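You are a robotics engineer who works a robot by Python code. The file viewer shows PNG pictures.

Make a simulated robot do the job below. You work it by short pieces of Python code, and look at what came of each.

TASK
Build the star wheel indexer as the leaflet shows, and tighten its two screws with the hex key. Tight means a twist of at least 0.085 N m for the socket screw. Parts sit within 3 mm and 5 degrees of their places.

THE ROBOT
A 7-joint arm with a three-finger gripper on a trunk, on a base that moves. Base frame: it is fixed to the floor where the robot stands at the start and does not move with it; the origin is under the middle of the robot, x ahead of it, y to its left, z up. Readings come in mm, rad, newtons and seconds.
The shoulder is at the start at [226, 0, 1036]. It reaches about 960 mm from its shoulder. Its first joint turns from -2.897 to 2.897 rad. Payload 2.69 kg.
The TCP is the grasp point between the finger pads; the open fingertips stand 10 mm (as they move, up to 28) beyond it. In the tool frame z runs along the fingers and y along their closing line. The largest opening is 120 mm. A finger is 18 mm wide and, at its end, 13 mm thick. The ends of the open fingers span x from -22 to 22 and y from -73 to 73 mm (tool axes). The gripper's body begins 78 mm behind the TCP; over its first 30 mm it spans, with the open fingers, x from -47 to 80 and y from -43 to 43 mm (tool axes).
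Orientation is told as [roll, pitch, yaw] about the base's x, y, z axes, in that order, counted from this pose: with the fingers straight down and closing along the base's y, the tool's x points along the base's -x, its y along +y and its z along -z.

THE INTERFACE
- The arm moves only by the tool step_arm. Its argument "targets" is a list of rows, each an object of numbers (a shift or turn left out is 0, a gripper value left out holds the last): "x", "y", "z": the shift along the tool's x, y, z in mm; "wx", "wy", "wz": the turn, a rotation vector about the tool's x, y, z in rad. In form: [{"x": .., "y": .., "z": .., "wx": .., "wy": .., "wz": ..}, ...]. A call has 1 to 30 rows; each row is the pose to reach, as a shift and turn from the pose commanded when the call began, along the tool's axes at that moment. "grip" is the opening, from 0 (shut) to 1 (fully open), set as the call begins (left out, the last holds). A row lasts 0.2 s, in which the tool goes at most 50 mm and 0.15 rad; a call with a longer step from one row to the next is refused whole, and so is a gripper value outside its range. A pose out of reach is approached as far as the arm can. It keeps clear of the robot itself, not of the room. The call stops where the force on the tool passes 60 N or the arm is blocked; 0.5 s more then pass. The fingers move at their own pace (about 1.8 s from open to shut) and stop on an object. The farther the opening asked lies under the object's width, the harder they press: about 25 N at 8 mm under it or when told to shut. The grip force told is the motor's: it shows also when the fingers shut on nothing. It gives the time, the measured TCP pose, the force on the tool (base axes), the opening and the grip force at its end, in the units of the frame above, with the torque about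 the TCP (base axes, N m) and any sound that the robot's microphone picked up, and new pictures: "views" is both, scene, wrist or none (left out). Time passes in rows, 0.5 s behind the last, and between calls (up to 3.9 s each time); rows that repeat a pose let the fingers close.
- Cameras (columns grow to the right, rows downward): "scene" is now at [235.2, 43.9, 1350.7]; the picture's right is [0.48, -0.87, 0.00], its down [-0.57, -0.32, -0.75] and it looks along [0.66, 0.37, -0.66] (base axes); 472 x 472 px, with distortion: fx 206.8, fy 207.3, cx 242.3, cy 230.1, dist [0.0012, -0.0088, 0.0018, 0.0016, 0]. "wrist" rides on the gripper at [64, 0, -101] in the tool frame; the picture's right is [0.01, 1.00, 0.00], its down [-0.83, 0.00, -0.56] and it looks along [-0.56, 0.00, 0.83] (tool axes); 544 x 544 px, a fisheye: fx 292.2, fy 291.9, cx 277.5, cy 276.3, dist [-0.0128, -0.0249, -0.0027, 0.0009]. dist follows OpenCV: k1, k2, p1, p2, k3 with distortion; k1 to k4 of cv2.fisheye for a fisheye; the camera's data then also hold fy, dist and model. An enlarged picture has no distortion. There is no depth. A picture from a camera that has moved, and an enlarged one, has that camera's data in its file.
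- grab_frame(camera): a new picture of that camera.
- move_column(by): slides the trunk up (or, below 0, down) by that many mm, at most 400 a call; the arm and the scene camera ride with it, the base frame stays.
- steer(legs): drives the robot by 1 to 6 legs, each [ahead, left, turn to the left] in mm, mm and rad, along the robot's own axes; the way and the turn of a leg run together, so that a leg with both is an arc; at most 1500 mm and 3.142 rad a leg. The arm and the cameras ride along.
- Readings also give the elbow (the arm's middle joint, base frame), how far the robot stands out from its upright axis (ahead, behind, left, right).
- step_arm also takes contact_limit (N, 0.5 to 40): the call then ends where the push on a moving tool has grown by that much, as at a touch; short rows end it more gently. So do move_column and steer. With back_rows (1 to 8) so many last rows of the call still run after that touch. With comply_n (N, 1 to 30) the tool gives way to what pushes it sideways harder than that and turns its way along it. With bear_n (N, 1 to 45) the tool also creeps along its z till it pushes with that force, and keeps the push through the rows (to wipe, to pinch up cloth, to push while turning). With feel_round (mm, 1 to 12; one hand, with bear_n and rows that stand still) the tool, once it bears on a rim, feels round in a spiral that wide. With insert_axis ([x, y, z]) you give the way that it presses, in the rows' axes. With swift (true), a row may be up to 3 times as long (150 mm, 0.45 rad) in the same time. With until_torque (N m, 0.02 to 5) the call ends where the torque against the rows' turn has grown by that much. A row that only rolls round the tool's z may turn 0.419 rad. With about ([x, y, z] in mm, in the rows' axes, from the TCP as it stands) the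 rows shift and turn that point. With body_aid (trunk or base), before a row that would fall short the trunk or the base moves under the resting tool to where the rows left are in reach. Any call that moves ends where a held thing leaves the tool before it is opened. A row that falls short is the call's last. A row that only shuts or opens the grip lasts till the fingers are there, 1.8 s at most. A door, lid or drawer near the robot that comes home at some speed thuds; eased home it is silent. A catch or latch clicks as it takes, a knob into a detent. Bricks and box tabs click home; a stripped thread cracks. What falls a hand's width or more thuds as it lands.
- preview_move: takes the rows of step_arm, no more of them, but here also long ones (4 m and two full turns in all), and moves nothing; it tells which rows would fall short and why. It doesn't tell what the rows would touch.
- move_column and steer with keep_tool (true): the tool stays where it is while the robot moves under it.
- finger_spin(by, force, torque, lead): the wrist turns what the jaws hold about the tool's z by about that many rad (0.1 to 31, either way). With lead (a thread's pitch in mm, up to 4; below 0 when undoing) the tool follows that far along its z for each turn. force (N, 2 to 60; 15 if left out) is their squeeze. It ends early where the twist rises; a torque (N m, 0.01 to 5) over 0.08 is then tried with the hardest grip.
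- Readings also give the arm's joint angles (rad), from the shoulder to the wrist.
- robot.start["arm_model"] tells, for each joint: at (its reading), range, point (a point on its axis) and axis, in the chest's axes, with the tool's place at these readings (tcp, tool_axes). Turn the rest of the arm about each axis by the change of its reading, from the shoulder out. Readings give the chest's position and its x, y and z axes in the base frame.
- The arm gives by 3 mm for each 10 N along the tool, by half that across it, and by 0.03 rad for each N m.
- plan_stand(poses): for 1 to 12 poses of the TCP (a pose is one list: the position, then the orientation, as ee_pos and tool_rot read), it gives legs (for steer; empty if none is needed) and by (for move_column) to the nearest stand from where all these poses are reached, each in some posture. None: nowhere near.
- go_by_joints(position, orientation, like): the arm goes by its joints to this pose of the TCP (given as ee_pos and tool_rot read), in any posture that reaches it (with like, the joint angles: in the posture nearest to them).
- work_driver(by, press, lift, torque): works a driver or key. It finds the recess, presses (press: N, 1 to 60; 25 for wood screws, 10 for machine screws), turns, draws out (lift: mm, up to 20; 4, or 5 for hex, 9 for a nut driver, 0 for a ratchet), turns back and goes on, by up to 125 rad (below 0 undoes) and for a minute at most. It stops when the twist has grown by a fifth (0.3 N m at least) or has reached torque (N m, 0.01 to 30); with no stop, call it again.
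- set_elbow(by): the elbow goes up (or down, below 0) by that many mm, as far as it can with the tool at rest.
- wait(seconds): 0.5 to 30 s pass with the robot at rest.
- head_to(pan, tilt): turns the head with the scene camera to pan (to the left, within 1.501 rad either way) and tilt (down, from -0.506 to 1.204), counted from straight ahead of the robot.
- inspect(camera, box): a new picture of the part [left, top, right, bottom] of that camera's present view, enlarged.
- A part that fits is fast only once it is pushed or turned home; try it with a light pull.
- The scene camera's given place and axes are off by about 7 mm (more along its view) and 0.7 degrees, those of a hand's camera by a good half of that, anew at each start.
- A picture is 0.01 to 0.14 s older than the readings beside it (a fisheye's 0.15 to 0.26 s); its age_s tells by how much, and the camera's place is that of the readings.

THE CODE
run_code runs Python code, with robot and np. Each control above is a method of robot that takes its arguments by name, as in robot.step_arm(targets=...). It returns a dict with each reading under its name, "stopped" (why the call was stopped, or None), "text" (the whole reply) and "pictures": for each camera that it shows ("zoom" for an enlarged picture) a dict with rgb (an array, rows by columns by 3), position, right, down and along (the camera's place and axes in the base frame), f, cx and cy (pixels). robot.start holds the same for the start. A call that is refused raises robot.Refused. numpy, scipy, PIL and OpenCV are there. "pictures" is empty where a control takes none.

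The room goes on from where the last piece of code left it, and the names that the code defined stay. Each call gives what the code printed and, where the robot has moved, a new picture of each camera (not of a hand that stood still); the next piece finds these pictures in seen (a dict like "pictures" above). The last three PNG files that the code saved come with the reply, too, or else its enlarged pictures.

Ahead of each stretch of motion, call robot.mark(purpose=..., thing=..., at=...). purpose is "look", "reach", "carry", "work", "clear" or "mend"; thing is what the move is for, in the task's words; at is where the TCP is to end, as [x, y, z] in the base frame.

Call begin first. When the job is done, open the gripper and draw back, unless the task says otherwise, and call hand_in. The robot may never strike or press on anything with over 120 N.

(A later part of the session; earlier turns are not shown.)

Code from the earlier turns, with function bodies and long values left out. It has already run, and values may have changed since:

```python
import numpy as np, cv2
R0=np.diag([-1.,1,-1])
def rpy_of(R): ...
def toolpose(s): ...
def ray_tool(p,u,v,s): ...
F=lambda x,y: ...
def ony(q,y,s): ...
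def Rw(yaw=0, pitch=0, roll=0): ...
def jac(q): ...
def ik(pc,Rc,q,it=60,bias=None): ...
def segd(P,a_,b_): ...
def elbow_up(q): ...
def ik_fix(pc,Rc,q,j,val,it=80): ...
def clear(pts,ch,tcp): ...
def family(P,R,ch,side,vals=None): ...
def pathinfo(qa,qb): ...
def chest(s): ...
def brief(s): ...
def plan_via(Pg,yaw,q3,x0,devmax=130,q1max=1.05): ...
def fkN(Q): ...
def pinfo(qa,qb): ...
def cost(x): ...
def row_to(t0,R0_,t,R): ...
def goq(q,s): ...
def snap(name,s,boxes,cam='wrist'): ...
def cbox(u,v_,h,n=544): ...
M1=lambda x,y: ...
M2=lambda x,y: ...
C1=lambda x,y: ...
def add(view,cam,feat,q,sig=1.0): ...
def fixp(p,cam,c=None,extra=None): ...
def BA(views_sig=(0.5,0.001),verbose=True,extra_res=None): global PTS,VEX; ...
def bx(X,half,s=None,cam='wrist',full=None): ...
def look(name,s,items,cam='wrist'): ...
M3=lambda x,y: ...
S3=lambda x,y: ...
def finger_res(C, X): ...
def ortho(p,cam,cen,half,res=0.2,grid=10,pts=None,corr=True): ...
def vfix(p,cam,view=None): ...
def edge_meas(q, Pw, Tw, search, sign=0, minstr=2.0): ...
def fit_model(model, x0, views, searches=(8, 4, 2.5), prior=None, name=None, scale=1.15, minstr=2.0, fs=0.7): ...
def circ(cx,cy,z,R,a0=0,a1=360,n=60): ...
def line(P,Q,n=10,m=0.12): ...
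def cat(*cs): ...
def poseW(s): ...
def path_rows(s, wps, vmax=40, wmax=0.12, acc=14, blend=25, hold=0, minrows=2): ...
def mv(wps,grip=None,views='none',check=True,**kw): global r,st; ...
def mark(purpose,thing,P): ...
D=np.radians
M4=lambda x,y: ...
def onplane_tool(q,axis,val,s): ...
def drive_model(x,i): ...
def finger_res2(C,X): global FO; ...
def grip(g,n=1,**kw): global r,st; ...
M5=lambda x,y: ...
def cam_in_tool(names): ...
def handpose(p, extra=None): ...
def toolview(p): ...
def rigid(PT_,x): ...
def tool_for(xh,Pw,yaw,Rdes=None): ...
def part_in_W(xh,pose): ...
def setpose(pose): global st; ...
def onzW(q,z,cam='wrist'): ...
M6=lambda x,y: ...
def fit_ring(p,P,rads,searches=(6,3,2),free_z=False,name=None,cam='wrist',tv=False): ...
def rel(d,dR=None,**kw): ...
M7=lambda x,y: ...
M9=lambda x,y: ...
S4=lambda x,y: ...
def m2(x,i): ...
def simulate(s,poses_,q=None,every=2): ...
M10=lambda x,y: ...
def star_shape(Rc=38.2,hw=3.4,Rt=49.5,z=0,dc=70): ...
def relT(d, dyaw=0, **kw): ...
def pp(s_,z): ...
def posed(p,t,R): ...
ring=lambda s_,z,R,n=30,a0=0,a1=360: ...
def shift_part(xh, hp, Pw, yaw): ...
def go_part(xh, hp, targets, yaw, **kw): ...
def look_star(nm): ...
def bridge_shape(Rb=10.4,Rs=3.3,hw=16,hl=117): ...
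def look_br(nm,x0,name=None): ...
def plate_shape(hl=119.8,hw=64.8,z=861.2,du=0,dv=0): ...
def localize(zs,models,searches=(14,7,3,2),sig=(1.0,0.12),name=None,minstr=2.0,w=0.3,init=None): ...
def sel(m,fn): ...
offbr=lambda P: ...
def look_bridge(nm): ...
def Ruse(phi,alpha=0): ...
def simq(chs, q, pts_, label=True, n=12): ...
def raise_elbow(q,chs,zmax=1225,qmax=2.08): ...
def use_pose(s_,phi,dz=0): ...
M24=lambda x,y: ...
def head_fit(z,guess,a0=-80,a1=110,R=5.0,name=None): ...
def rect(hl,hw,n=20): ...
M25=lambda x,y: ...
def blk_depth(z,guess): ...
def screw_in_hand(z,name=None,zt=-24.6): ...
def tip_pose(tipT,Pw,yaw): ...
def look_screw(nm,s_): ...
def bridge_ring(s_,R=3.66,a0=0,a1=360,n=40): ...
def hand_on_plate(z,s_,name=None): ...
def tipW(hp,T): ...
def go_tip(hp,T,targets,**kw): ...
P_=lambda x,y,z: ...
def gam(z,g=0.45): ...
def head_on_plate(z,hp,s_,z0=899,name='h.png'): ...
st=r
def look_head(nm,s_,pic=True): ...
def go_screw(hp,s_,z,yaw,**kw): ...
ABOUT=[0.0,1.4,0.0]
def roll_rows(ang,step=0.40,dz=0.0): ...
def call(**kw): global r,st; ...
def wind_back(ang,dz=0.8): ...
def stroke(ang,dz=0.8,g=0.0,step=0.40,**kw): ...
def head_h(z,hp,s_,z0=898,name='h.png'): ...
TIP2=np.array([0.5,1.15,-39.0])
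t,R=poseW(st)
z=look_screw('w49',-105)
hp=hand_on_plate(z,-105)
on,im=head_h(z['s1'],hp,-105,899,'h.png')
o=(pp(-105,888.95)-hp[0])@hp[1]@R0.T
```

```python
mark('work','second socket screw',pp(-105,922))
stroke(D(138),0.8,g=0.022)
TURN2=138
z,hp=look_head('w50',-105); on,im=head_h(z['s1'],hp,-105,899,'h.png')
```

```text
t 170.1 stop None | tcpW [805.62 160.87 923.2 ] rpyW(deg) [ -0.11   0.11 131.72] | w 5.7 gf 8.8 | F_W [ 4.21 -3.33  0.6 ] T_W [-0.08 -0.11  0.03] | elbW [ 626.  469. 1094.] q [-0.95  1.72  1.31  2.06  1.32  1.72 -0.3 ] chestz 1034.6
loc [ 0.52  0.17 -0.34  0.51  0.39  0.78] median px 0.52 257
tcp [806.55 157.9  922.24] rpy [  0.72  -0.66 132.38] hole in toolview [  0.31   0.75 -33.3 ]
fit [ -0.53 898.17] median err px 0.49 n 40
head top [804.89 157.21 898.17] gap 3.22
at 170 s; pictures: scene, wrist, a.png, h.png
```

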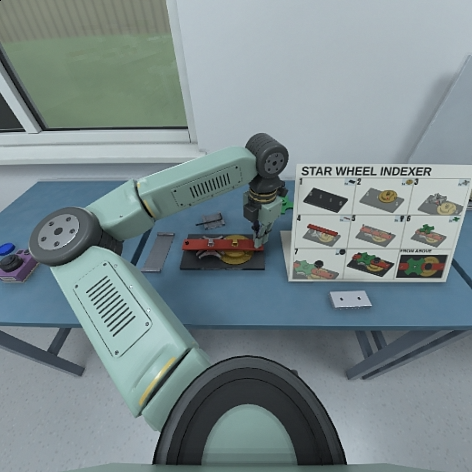

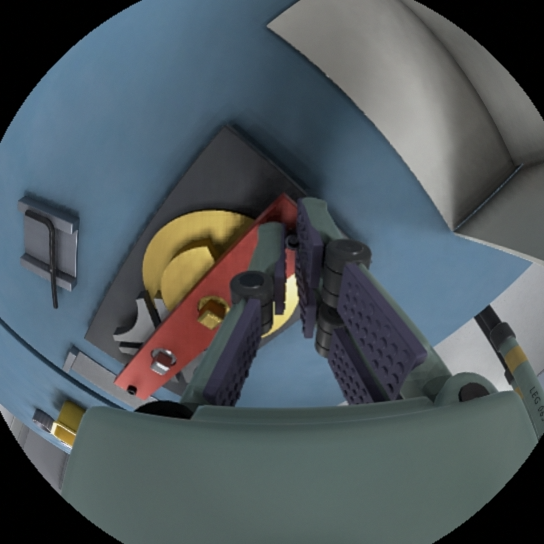

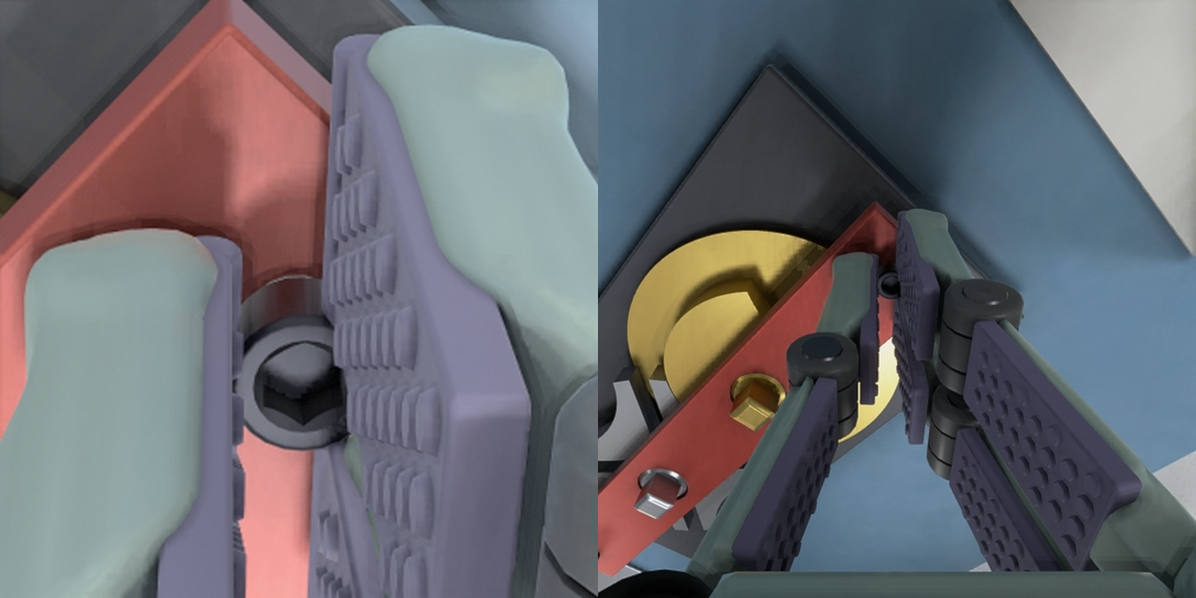

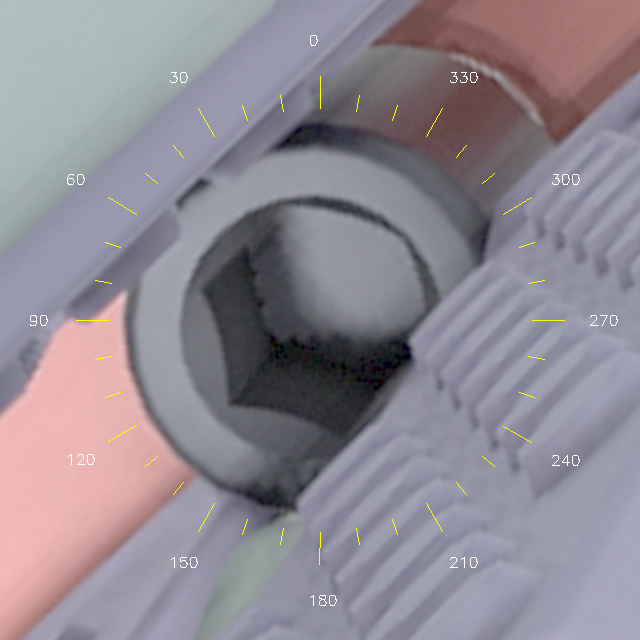

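```python
for k in range(2):
    wind_back(D(152),0.15)
    stroke(D(152),0.45,g=0.02); TURN2+=152
z,hp=look_head('w51',-105); on,im=head_h(z['s1'],hp,-105,898,'h.png'); print(TURN2)
```

```text
t 173.4 stop None | tcpW [803.01 158.15 922.2 ] rpyW(deg) [  0.     0.17 -75.97] | w 14.9 gf 0.1 | F_W [0.46 1.23 0.5 ] T_W [-0.03  0.01 -0.01] | elbW [ 603.  460. 1178.] q [-0.99  1.97  1.46  2.07  1.17  1.48 -2.89] chestz 1034.3
t 176.4 stop None | tcpW [805.16 160.15 922.4 ] rpyW(deg) [  0.17  -0.11 131.95] | w 5.3 gf 17.2 | F_W [ 0.95 -0.81 -0.4 ] T_W [0.   0.01 0.03] | elbW [ 629.  468. 1097.] q [-0.95  1.72  1.32  2.06  1.32  1.71 -0.3 ] chestz 1034.6
t 179.3 stop None | tcpW [801.15 159.04 922.5 ] rpyW(deg) [  0.     0.   -75.92] | w 15.0 gf 0.0 | F_W [-0.82 -0.03 -0.3 ] T_W [ 0.04 -0.02  0.01] | elbW [ 606.  462. 1166.] q [-0.99  1.93  1.44  2.07  1.2   1.52 -2.91] chestz 1034.9
t 182.4 stop None | tcpW [805.   159.37 922.6 ] rpyW(deg) [  0.29   0.17 131.67] | w 5.6 gf 10.0 | F_W [ 3.6 -3.3  0.2] T_W [-0.09 -0.1   0.01] | elbW [ 626.  471. 1105.] q [-0.95  1.74  1.33  2.06  1.31  1.69 -0.29] chestz 1036.2
loc [ 0.5  -0.39 -1.14  0.8   0.31  0.87] median px 0.51 254
tcp [807.01 157.85 920.47] rpy [  0.86  -0.85 132.46] hole in toolview [  0.57   1.   -31.55]
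fit [ -0.31 895.88] median err px 0.26 n 39
head top [805.03 157.38 895.88] gap 0.93
442
at 182 s; pictures: scene, wrist, a.png, h.png
```

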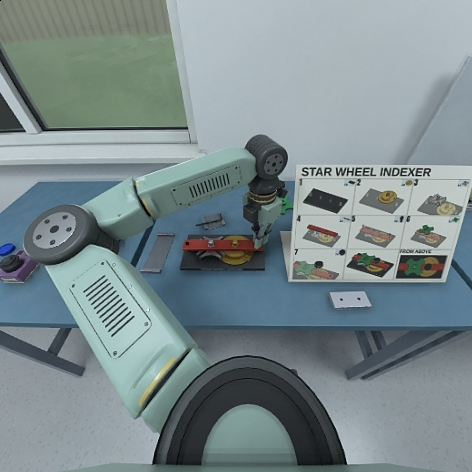

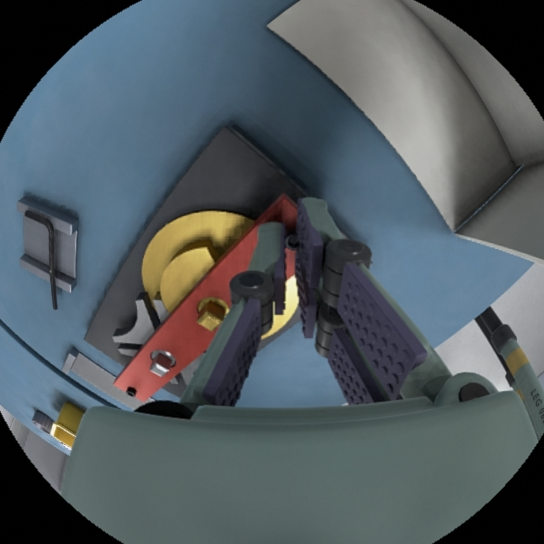

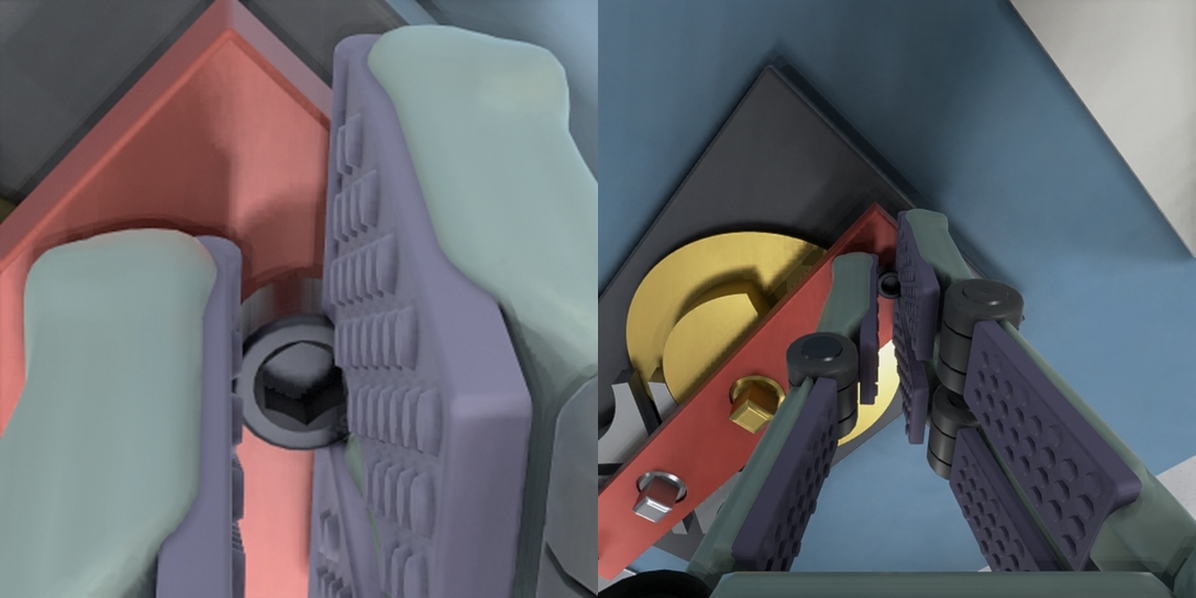

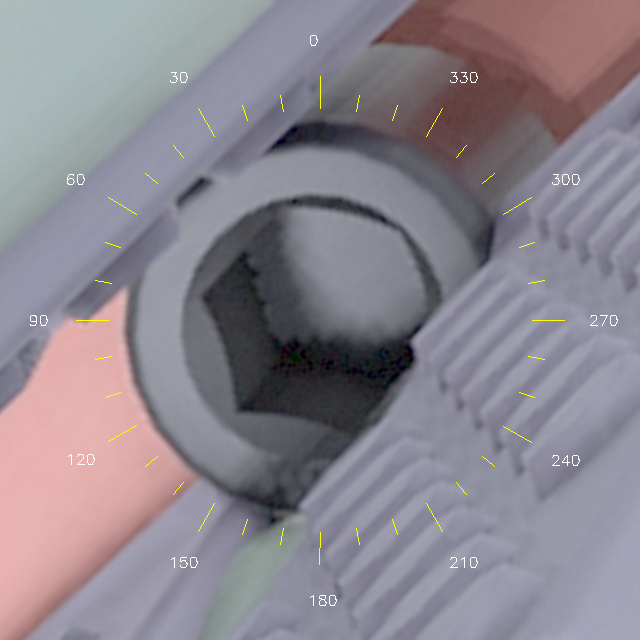

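```python
wind_back(D(152),0.3)
z,hp=look_head('w52',-105); on,im=head_h(z['s1'],hp,-105,898,'h.png'); print(TURN2)
```

```text
t 185.8 stop None | tcpW [801.27 158.61 923.2 ] rpyW(deg) [ -0.06   0.06 -75.8 ] | w 14.9 gf 0.1 | F_W [-0.04 -0.2   0.5 ] T_W [ 0.03 -0.02  0.02] | elbW [ 602.  466. 1171.] q [-0.99  1.94  1.45  2.07  1.19  1.49 -2.9 ] chestz 1037.5
loc [-1.17 -0.03 -0.96  0.08  0.7  -1.07] median px 0.35 163
tcp [802.51 157.63 921.32] rpy [  0.24  -0.04 -76.74] hole in toolview [  0.61   2.5  -32.38]
fit [ -0.18 897.83] median err px 0.21 n 40
head top [805.39 157.69 897.83] gap 2.88
442
at 186 s; pictures: scene, wrist, a.png, h.png
```

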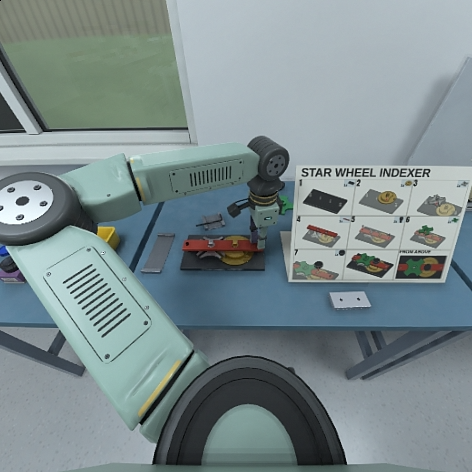

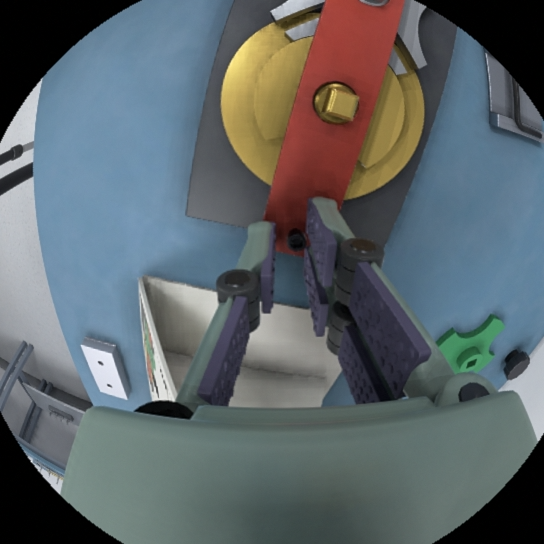

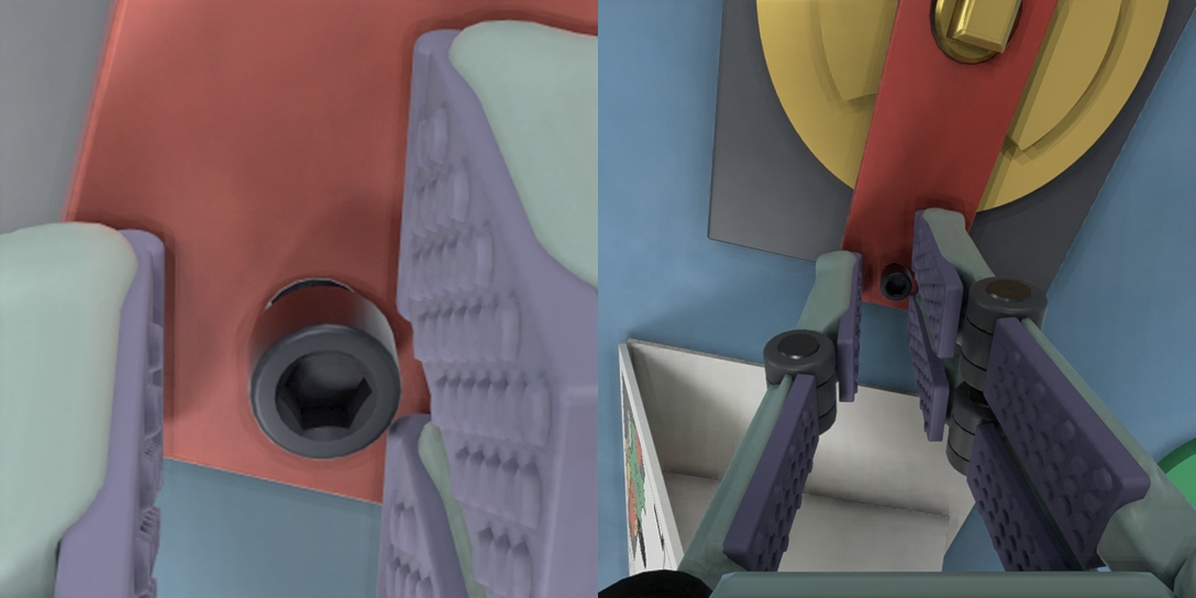

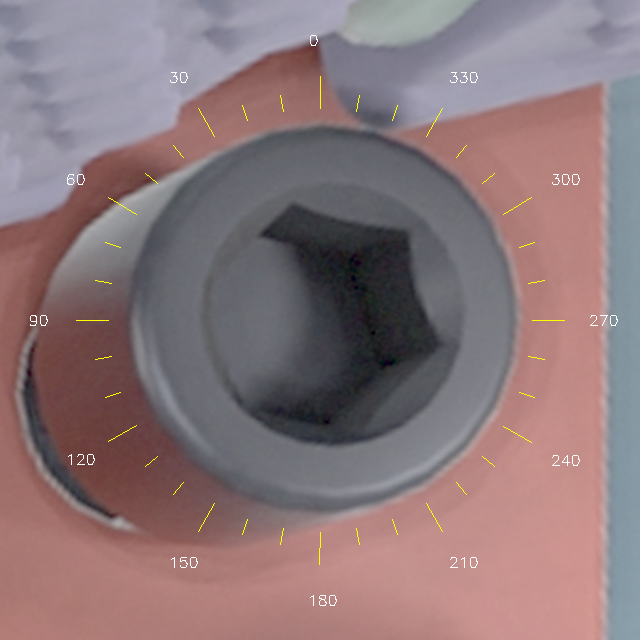

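```python
def stroke_s(ang,dz,g,dW=(0,0,0),**kw):
    t,R=poseW(st); d=R.T@np.array(dW,float)
    rows=[dict(x=d[0]*k,y=d[1]*k,z=d[2]*k) for k in (0.7,1,1)]+[dict(x=d[0],y=d[1],z=d[2]+r_['z'],wz=r_['wz']) for r_ in roll_rows(ang,0.4,dz)]
    return call(targets=[{k:float(v) for k,v in r_.items()} for r_ in rows],about=ABOUT,grip=g,**kw)
stroke_s(D(152),0.45,0.02,(0.8,-0.5,0)); TURN2+=152
for k in range(4):
    wind_back(D(152),0.3)
    stroke(D(152),0.45,g=0.02); TURN2+=152
    if st['stopped']: break
wind_back(D(152),0.3)
z,hp=look_head('w53',-105); on,im=head_h(z['s1'],hp,-105,896,'h.png'); print(TURN2)
```

```text
t 188.8 stop None | tcpW [804.76 158.7  922.1 ] rpyW(deg) [ -0.11   0.   132.01] | w 6.2 gf 9.8 | F_W [-0.4  1.   2.4] T_W [ 0.03 -0.05  0.01] | elbW [ 630.  470. 1095.] q [-0.94  1.7   1.32  2.06  1.34  1.72 -0.31] chestz 1038.6
t 191.7 stop None | tcpW [804.28 157.88 921.5 ] rpyW(deg) [ -0.06   0.23 -75.86] | w 14.9 gf 0.1 | F_W [-0.91 -0.42 -0.4 ] T_W [-0.02 -0.03 -0.02] | elbW [ 603.  459. 1175.] q [-0.99  1.96  1.46  2.06  1.17  1.49 -2.89] chestz 1034.7
t 194.7 stop None | tcpW [804.79 159.82 920.4 ] rpyW(deg) [  0.17   0.06 131.78] | w 4.9 gf 16.7 | F_W [-0.91 -0.42 -0.7 ] T_W [-0.07 -0.02  0.03] | elbW [ 628.  471. 1093.] q [-0.94  1.71  1.32  2.06  1.32  1.72 -0.3 ] chestz 1035.4
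t 197.5 stop None | tcpW [800.77 157.69 921.6 ] rpyW(deg) [ -0.06   0.11 -75.8 ] | w 14.5 gf 0.0 | F_W [ 0.18 -0.14 -0.2 ] T_W [ 0.    0.02 -0.02] | elbW [ 602.  460. 1184.] q [-0.99  1.98  1.47  2.07  1.16  1.46 -2.89] chestz 1035.4
t 200.6 stop None | tcpW [805.25 161.05 920.3 ] rpyW(deg) [ -0.11  -0.06 131.49] | w 5.6 gf 9.3 | F_W [0.47 2.76 0.  ] T_W [ 0.08 -0.05  0.03] | elbW [ 626.  472. 1102.] q [-0.95  1.73  1.33  2.06  1.32  1.71 -0.3 ] chestz 1036.8
t 203.4 stop None | tcpW [802.3  158.19 920.8 ] rpyW(deg) [ -0.23   0.17 -75.8 ] | w 14.8 gf 0.1 | F_W [-0.28 -1.37  0.2 ] T_W [0.02 0.02 0.  ] | elbW [ 608.  458. 1168.] q [-0.98  1.93  1.45  2.06  1.2   1.51 -2.91] chestz 1036.7
t 206.6 stop None | tcpW [804.26 160.74 920.8 ] rpyW(deg) [  0.4   -0.4  131.89] | w 5.6 gf 9.7 | F_W [-3.8   0.89  0.6 ] T_W [ 0.01  0.08 -0.01] | elbW [ 627.  467. 1100.] q [-0.94  1.73  1.33  2.05  1.31  1.71 -0.3 ] chestz 1034.7
t 209.4 stop None | tcpW [801.93 158.88 921.1 ] rpyW(deg) [ -0.23   0.06 -75.57] | w 14.7 gf 0.1 | F_W [-0.   -0.51 -0.2 ] T_W [ 0.    0.   -0.01] | elbW [ 606.  460. 1165.] q [-0.98  1.93  1.45  2.06  1.19  1.51 -2.91] chestz 1036.1
t 212.8 stop None | tcpW [805.2  160.34 920.2 ] rpyW(deg) [  0.34  -0.11 132.12] | w 5.6 gf 9.4 | F_W [ 2.67  0.06 -1.6 ] T_W [-0.01 -0.07 -0.03] | elbW [ 625.  471. 1099.] q [-0.95  1.72  1.34  2.06  1.32  1.7  -0.31] chestz 1037.8
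t 216.3 stop None | tcpW [801.96 157.55 920.8 ] rpyW(deg) [ -0.06  -0.11 -75.92] | w 14.9 gf 0.1 | F_W [-0.3  -0.45  0.1 ] T_W [0.   0.02 0.03] | elbW [ 606.  463. 1165.] q [-0.99  1.93  1.44  2.07  1.2   1.51 -2.91] chestz 1036.8
loc [-0.48 -0.77  1.21 -0.09  0.49 -0.03] median px 0.31 151
tcp [803.51 156.85 921.54] rpy [  0.16  -0.3  -75.94] hole in toolview [ -0.5    1.76 -32.59]
fit [ -0.06 895.83] median err px 0.23 n 40
head top [805.28 157.65 895.83] gap 0.88
1202
at 216 s; pictures: scene, wrist, a.png, h.png
```

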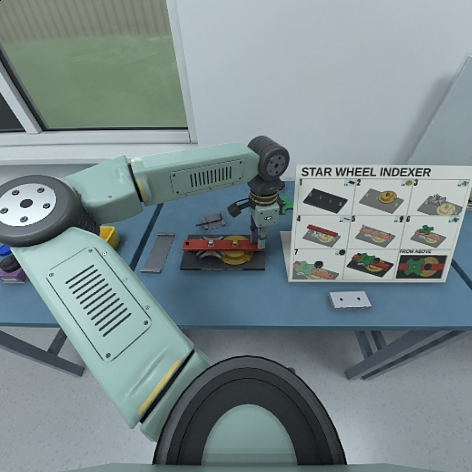

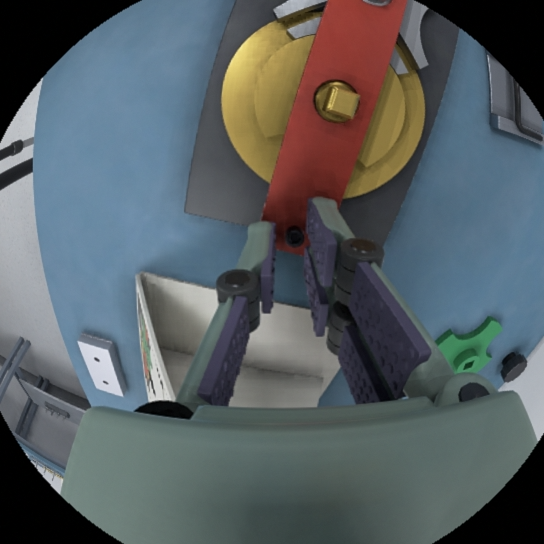

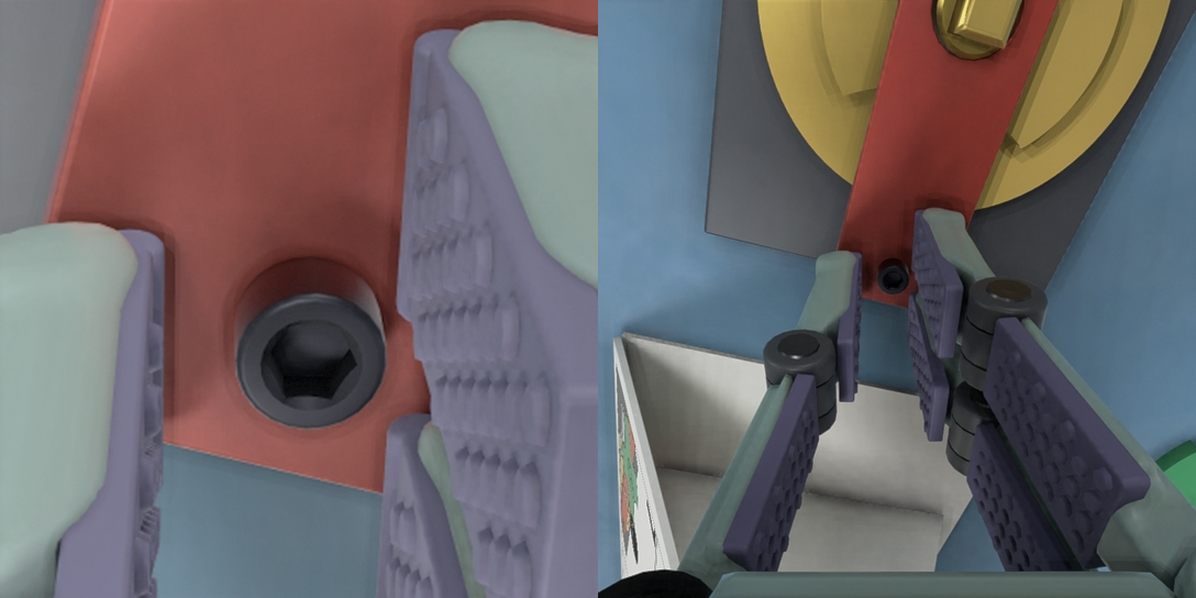

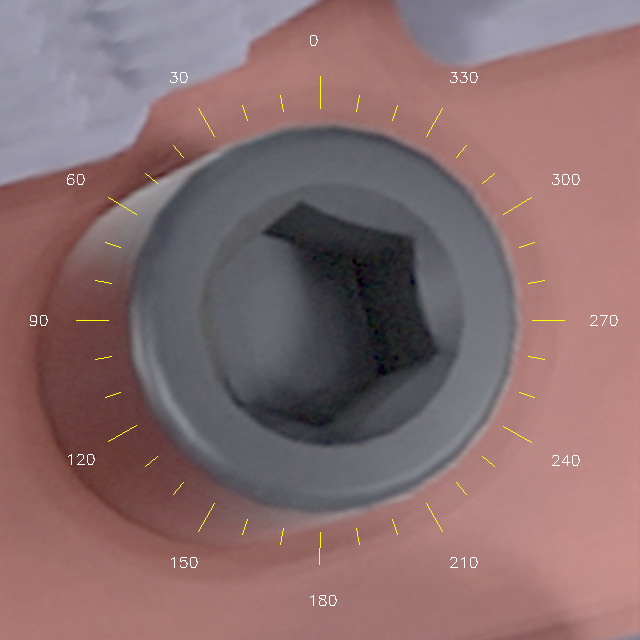

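```python
stroke_s(D(152),0.45,0.034,(0.3,0.3,-0.6),until_torque=0.06); TURN2+=152
z,hp=look_head('w54',-105); on,im=head_h(z['s1'],hp,-105,895.5,'h.png'); print(TURN2)
```

```text
t 219.2 stop None | tcpW [804.5 160.9 920.8] rpyW(deg) [  0.11  -0.11 131.72] | w 5.5 gf 4.6 | F_W [-0.54 -1.11  0.4 ] T_W [-0.01 -0.02  0.  ] | elbW [ 627.  469. 1093.] q [-0.94  1.7   1.32  2.06  1.33  1.73 -0.31] chestz 1035.5
loc [ 1.    0.03 -3.02  0.74  0.5   2.48] median px 0.68 254
tcp [807.07 157.64 917.21] rpy [  0.87  -1.13 134.34] hole in toolview [  0.72   0.91 -28.3 ]
fit [  0.05 893.58] median err px 0.61 n 26
head top [805.25 157.66 893.58] gap -1.37
1354
at 219 s; pictures: scene, wrist, a.png, h.png
```

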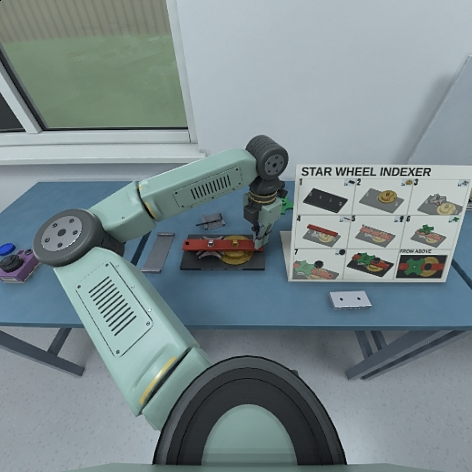

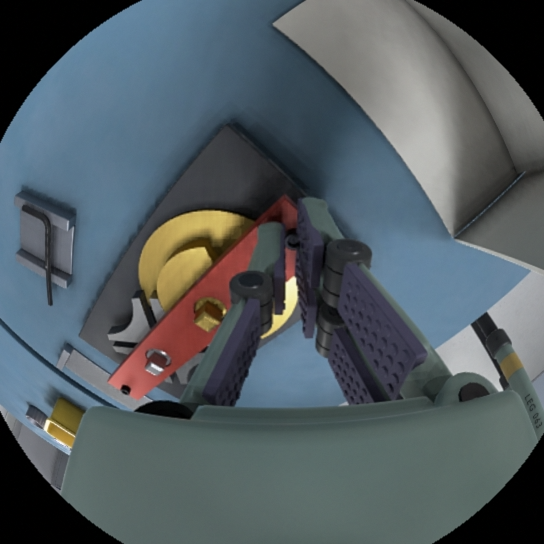

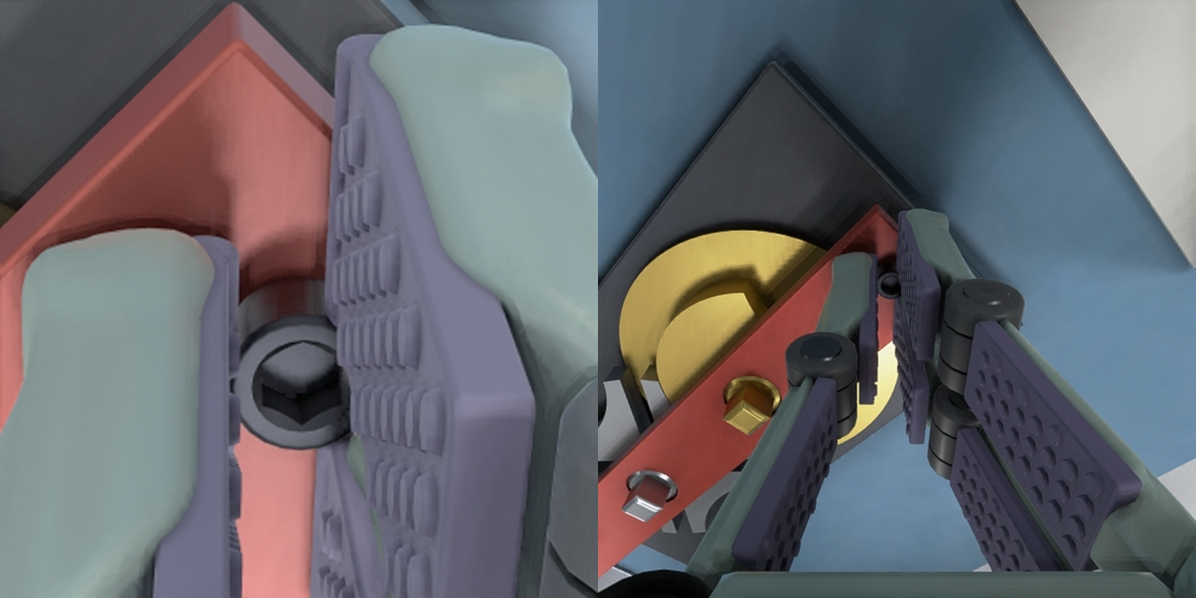

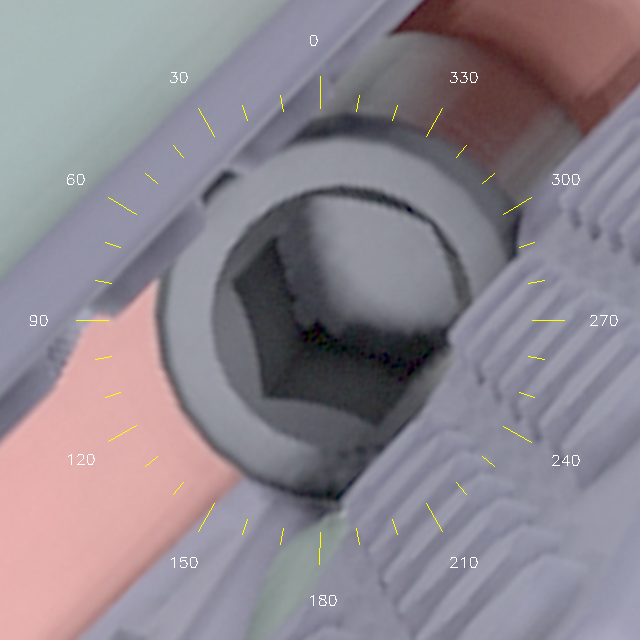

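```python
wind_back(D(92),0.7)
z,hp=look_head('w55',-105); on,im=head_h(z['s1'],hp,-105,895.5,'h.png'); print(TURN2)
```

```text
t 221.6 stop None | tcpW [803.57 159.87 920.7 ] rpyW(deg) [  -0.06   -0.17 -135.68] | w 14.9 gf 0.1 | F_W [-0.27  0.67  0.3 ] T_W [-0.01  0.01 -0.01] | elbW [ 604.  462. 1167.] q [-0.99  1.93  1.45  2.06  1.19  1.51 -1.86] chestz 1036.1
loc [-1.14  0.1  -0.09  0.06  1.12 -1.73] median px 0.52 165
tcp [805.79 159.03 920.28] rpy [   0.14   -1.05 -137.39] hole in toolview [  0.8    0.58 -31.35]
fit [ -0.26 895.34] median err px 0.24 n 40
head top [805.42 157.45 895.34] gap 0.39
1354
at 222 s; pictures: scene, wrist, a.png, h.png
```

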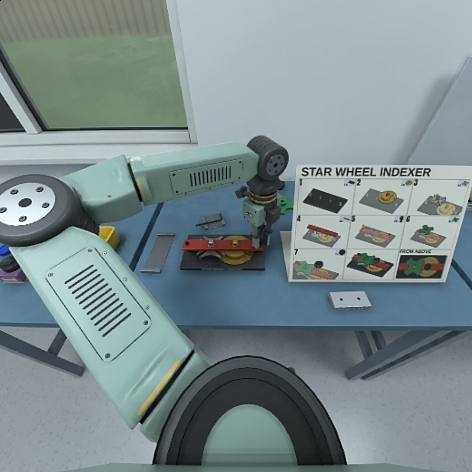

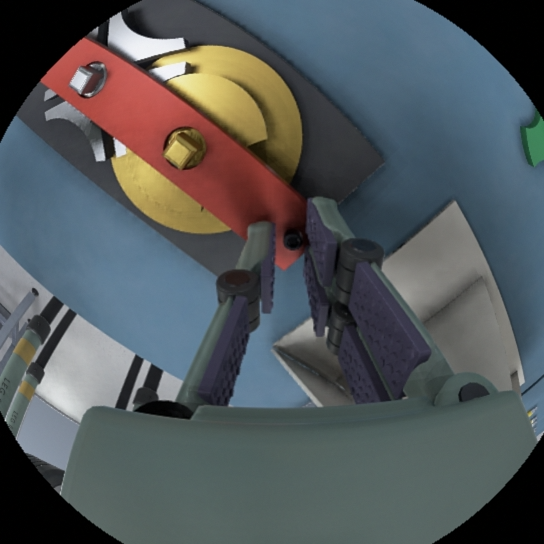

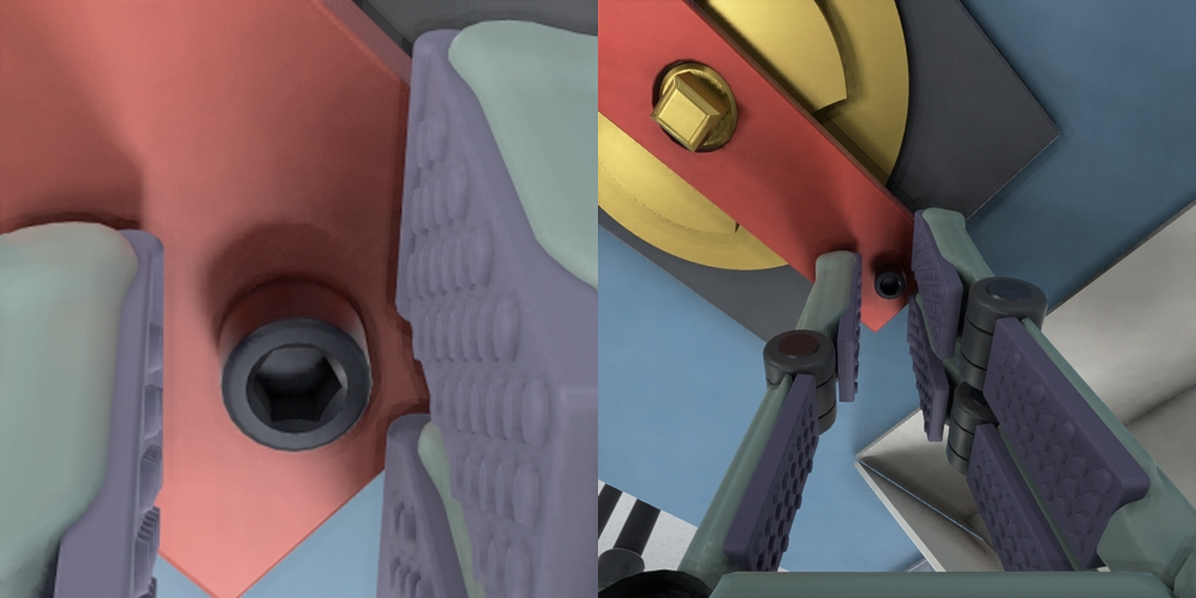

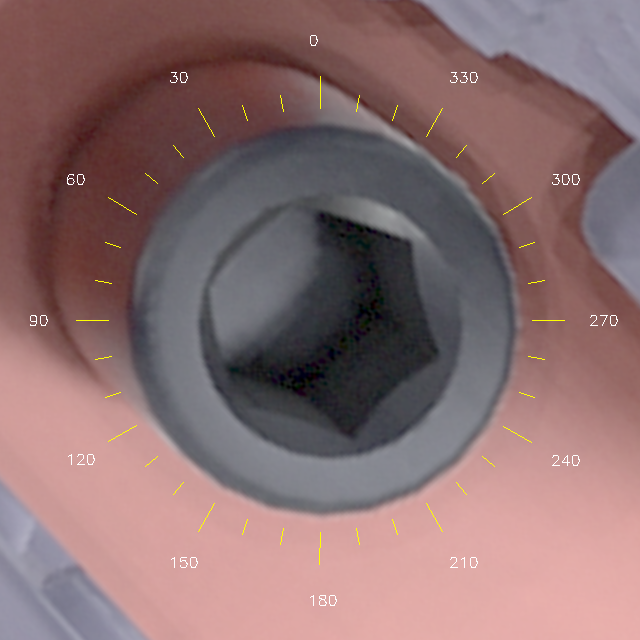

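```python
stroke_s(D(90),0.2,0.03,(0.0,-0.5,0),until_torque=0.06)
z,hp=look_head('w56',-105); on,im=head_h(z['s1'],hp,-105,895.5,'h.png')
```

```text
t 224.1 stop stopped in row 8: the torque grew by the amount asked; the commanded pose is now the measured one | tcpW [804.22 160.04 921.2 ] rpyW(deg) [ -0.06  -0.4  142.32] | w 4.9 gf 19.0 | F_W [-0.16 -0.78 -0.3 ] T_W [-0.01  0.03 -0.04] | elbW [ 624.  467. 1114.] q [-0.95  1.77  1.36  2.06  1.29  1.67 -0.47] chestz 1035.3
  >> ['stopped in row 8: the torque grew by the amount asked; the commanded pose is now the measured one']
loc [ 0.83  0.03 -4.58  0.99 -0.13 -0.02] median px 0.69 233
tcp [806.46 158.67 915.92] rpy [  0.09  -1.08 142.34] hole in toolview [ -0.16   1.54 -26.97]
fit [ -0.08 894.27] median err px 0.81 n 22
head top [805.18 157.55 894.27] gap -0.68
at 224 s; pictures: scene, wrist, a.png, h.png
```

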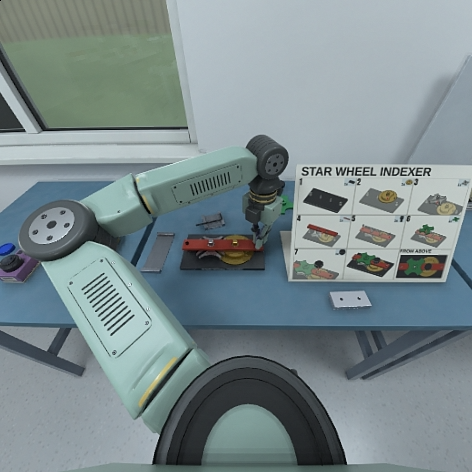

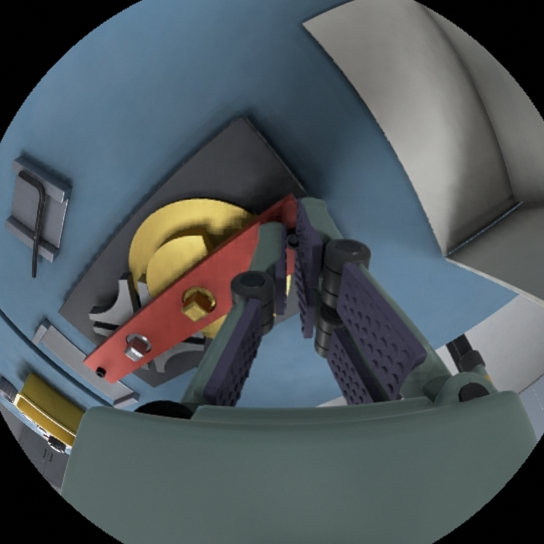

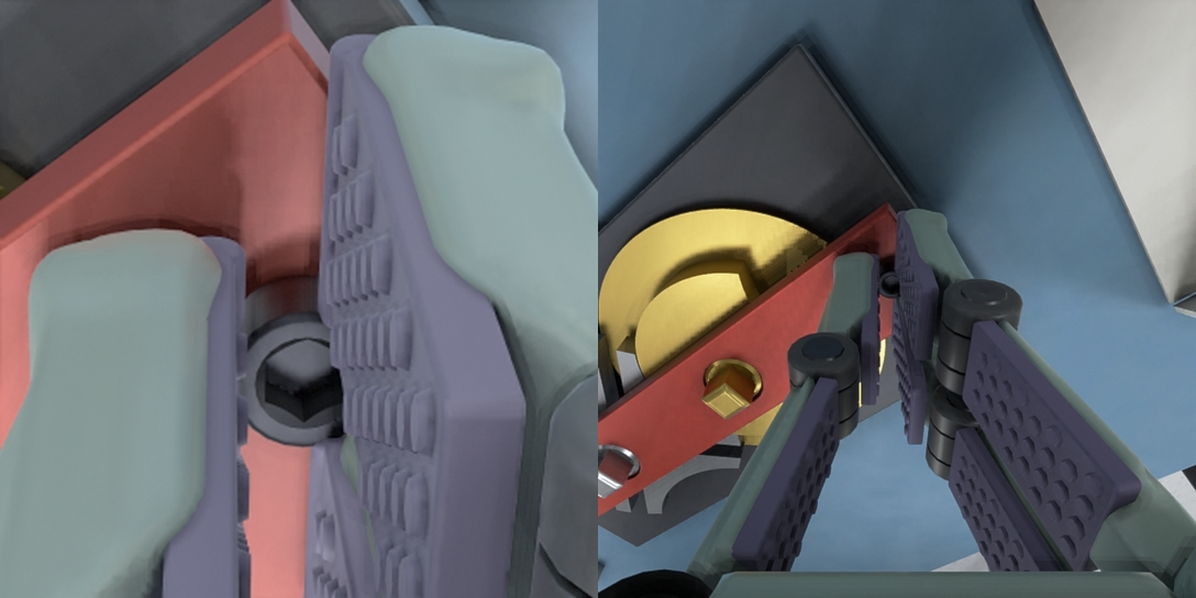

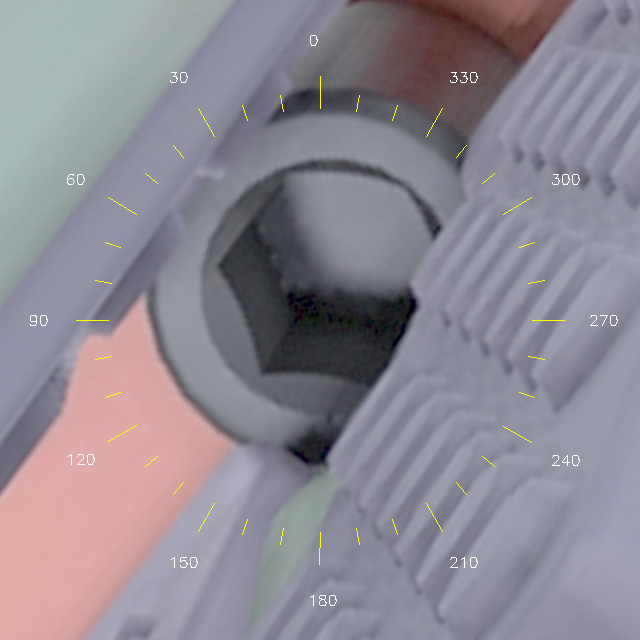

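```python
call(targets=[dict(wz=0.035*k) for k in range(1,6)],about=ABOUT,until_torque=0.05)
z,hp=look_head('w57',-105); on,im=head_h(z['s1'],hp,-105,895.5,'h.png')
```

```text
t 224.8 stop stopped in row 2: the torque grew by the amount asked; the commanded pose is now the measured one | tcpW [804.22 160.04 921.2 ] rpyW(deg) [  0.11  -0.34 141.35] | w 4.9 gf 19.8 | F_W [-0.1  -0.49  1.5 ] T_W [-0.01 -0.03 -0.06] | elbW [ 623.  466. 1111.] q [-0.95  1.77  1.36  2.06  1.29  1.67 -0.46] chestz 1035.3
  >> ['stopped in row 2: the torque grew by the amount asked; the commanded pose is now the measured one']
loc [-0.69  0.96 -4.93  1.02 -0.12  0.13] median px 0.68 235
tcp [806.42 158.61 915.98] rpy [  0.09  -1.03 141.4 ] hole in toolview [ -0.17   1.48 -27.04]
fit [ -0.15 894.11] median err px 0.59 n 22
head top [805.15 157.5  894.11] gap -0.84
at 225 s; pictures: scene, wrist, a.png, h.png
```

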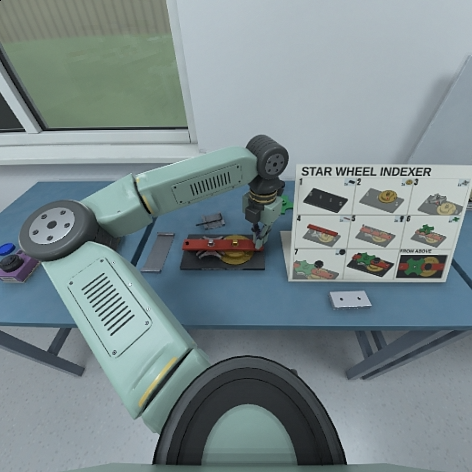

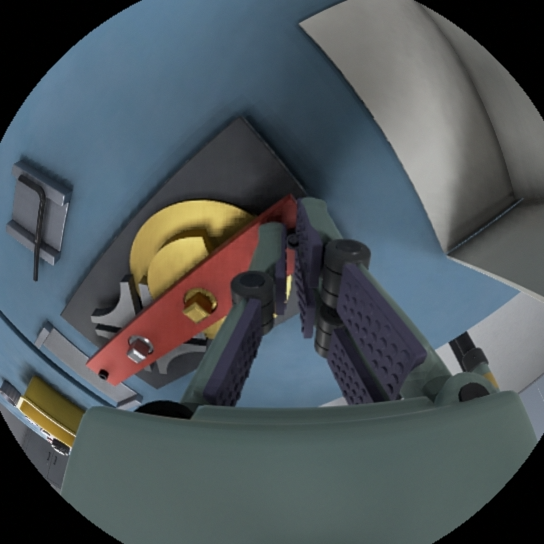

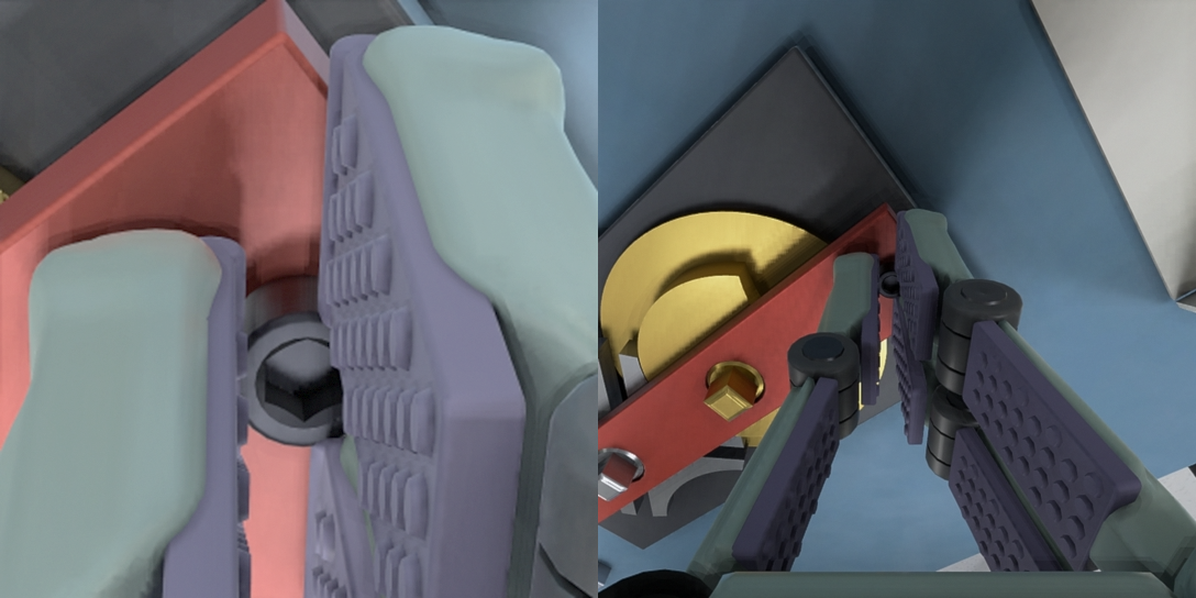

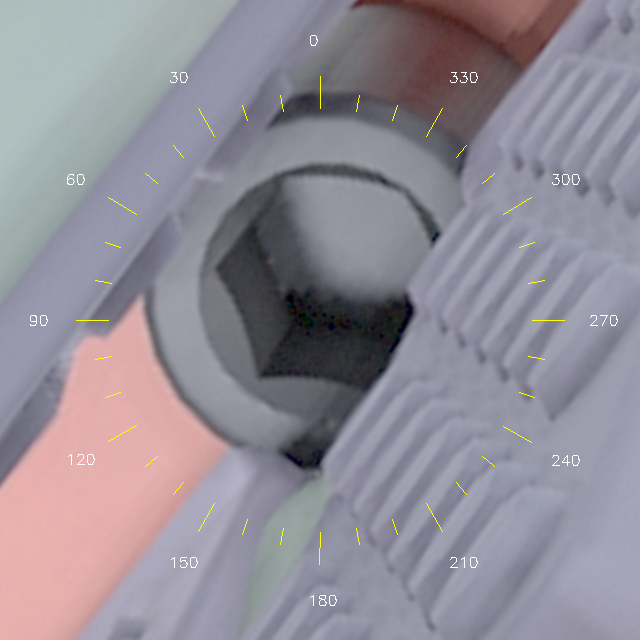

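```python
print(st['text'])
print([k for k in st.keys()])
g=robot.grab_frame(camera='wrist'); print([k for k in g.keys()]); print(g['text'][:600])
```

```text
time_s: 224.8
ee_pos: [754.8, 320.4, 921.2]
tool_rot: [0.002, -0.006, 2.672]
force: [0.0, -0.5, 1.5]
ft_torque: [0.0, -0.03, -0.06]
width: 4.9
gripper_force: 19.8
joint angles: [-0.955, 1.766, 1.356, 2.056, 1.293, 1.67, -0.459]
elbow: [514.8, 583.4, 1110.8]
joints allow a turn about the tool's z of: [3.491, -2.618]
trunk travel left (down, up): [-612.0, 1.0]
robot x, y, heading: [122.9, 230.8, 0.209]
stands out: [713.0, 306.0, 331.0, 306.0]
chest position: [246.5, 255.8, 1035.3]
chest axes: [[0.9783, 0.2074, 0.0], [-0.2074, 0.9783, 0.0], [0.0, 0.0, 1.0]]
head pan, tilt: [0.002, 0.799]
stopped in row 2: the torque grew by the amount asked; the commanded pose is now the measured one
['stopped', 'text', 'time_s', 'ee_pos', 'tool_rot', 'force', 'ft_torque', 'width', 'gripper_force', 'joint angles', 'elbow', "joints allow a turn about the tool's z of", 'trunk travel left (down, up)', 'robot x, y, heading', 'stands out', 'chest position', 'chest axes', 'head pan, tilt', 'stopped in row 2', 'pictures']
['stopped', 'text', 'taken', 'pictures']
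taken
at 225 s; pictures: none, as the robot has not moved
```

```python
r=robot.wait(seconds=1.0); st=r; brief(r); print([l for l in r['text'].split('\n') if 'torque' in l or 'mean' in l])
```

```text
t 225.8 stop None | tcpW [804.22 160.04 921.2 ] rpyW(deg) [  0.11  -0.34 141.35] | w 4.9 gf 19.6 | F_W [ 0.82 -0.48 -0.1 ] T_W [ 0.01 -0.01 -0.02] | elbW [ 623.  466. 1111.] q [-0.95  1.77  1.36  2.06  1.29  1.67 -0.46] chestz 1035.3
['mean force: [0.06, -0.38, 0.02]', 'ft_torque: [0.01, -0.01, -0.02]']
at 226 s; pictures: scene, wrist
```

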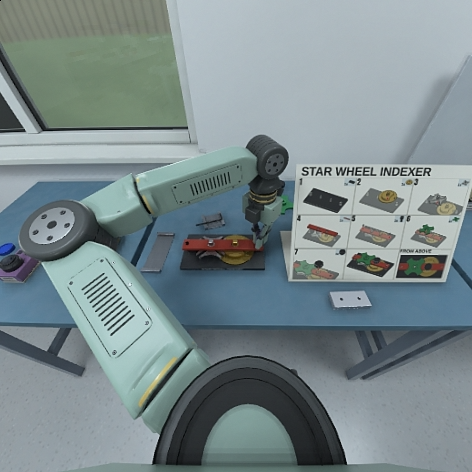

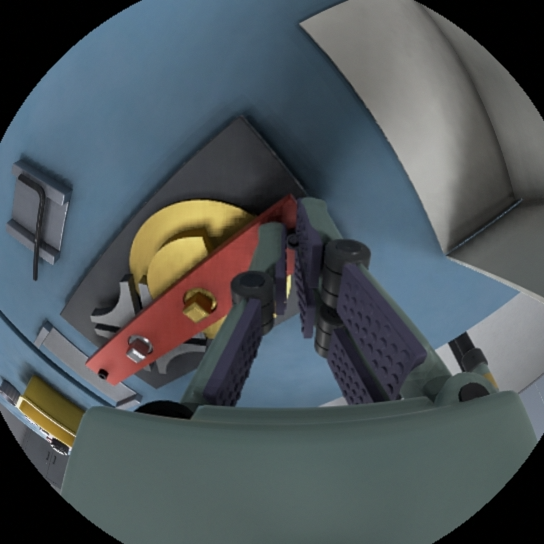

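```python
wind_back(D(60),0.2)
stroke_s(D(70),0.2,0.036,(0.0,0.0,0))
z,hp=look_head('w58',-105); on,im=head_h(z['s1'],hp,-105,895.5,'h.png')
```

```text
t 227.9 stop None | tcpW [803.72 161.06 920.  ] rpyW(deg) [  -0.34   -0.34 -158.25] | w 14.7 gf 0.0 | F_W [-0.13  0.33  0.1 ] T_W [ 0.02 -0.   -0.03] | elbW [ 612.  466. 1153.] q [-0.98  1.9   1.43  2.06  1.21  1.55 -1.47] chestz 1035.3
t 230.1 stop None | tcpW [805.36 161.13 923.2 ] rpyW(deg) [  0.23  -0.29 131.15] | w 0.4 gf 0.1 | F_W [-0.39  0.08  3.2 ] T_W [-0.03  0.02 -0.01] | elbW [ 623.  468. 1110.] q [-0.95  1.75  1.34  2.05  1.3   1.69 -0.28] chestz 1035.7
loc [-0.92 -1.53 -2.67  0.71  0.3   0.95] median px 0.78 203
tcp [805.64 156.8  919.9 ] rpy [  0.83  -1.11 132.07] hole in toolview [  0.29  -0.69 -30.95]
fit [ -0.03 893.45] median err px 0.58 n 20
head top [805.2  157.59 893.45] gap -1.5
at 230 s; pictures: scene, wrist, a.png, h.png
```

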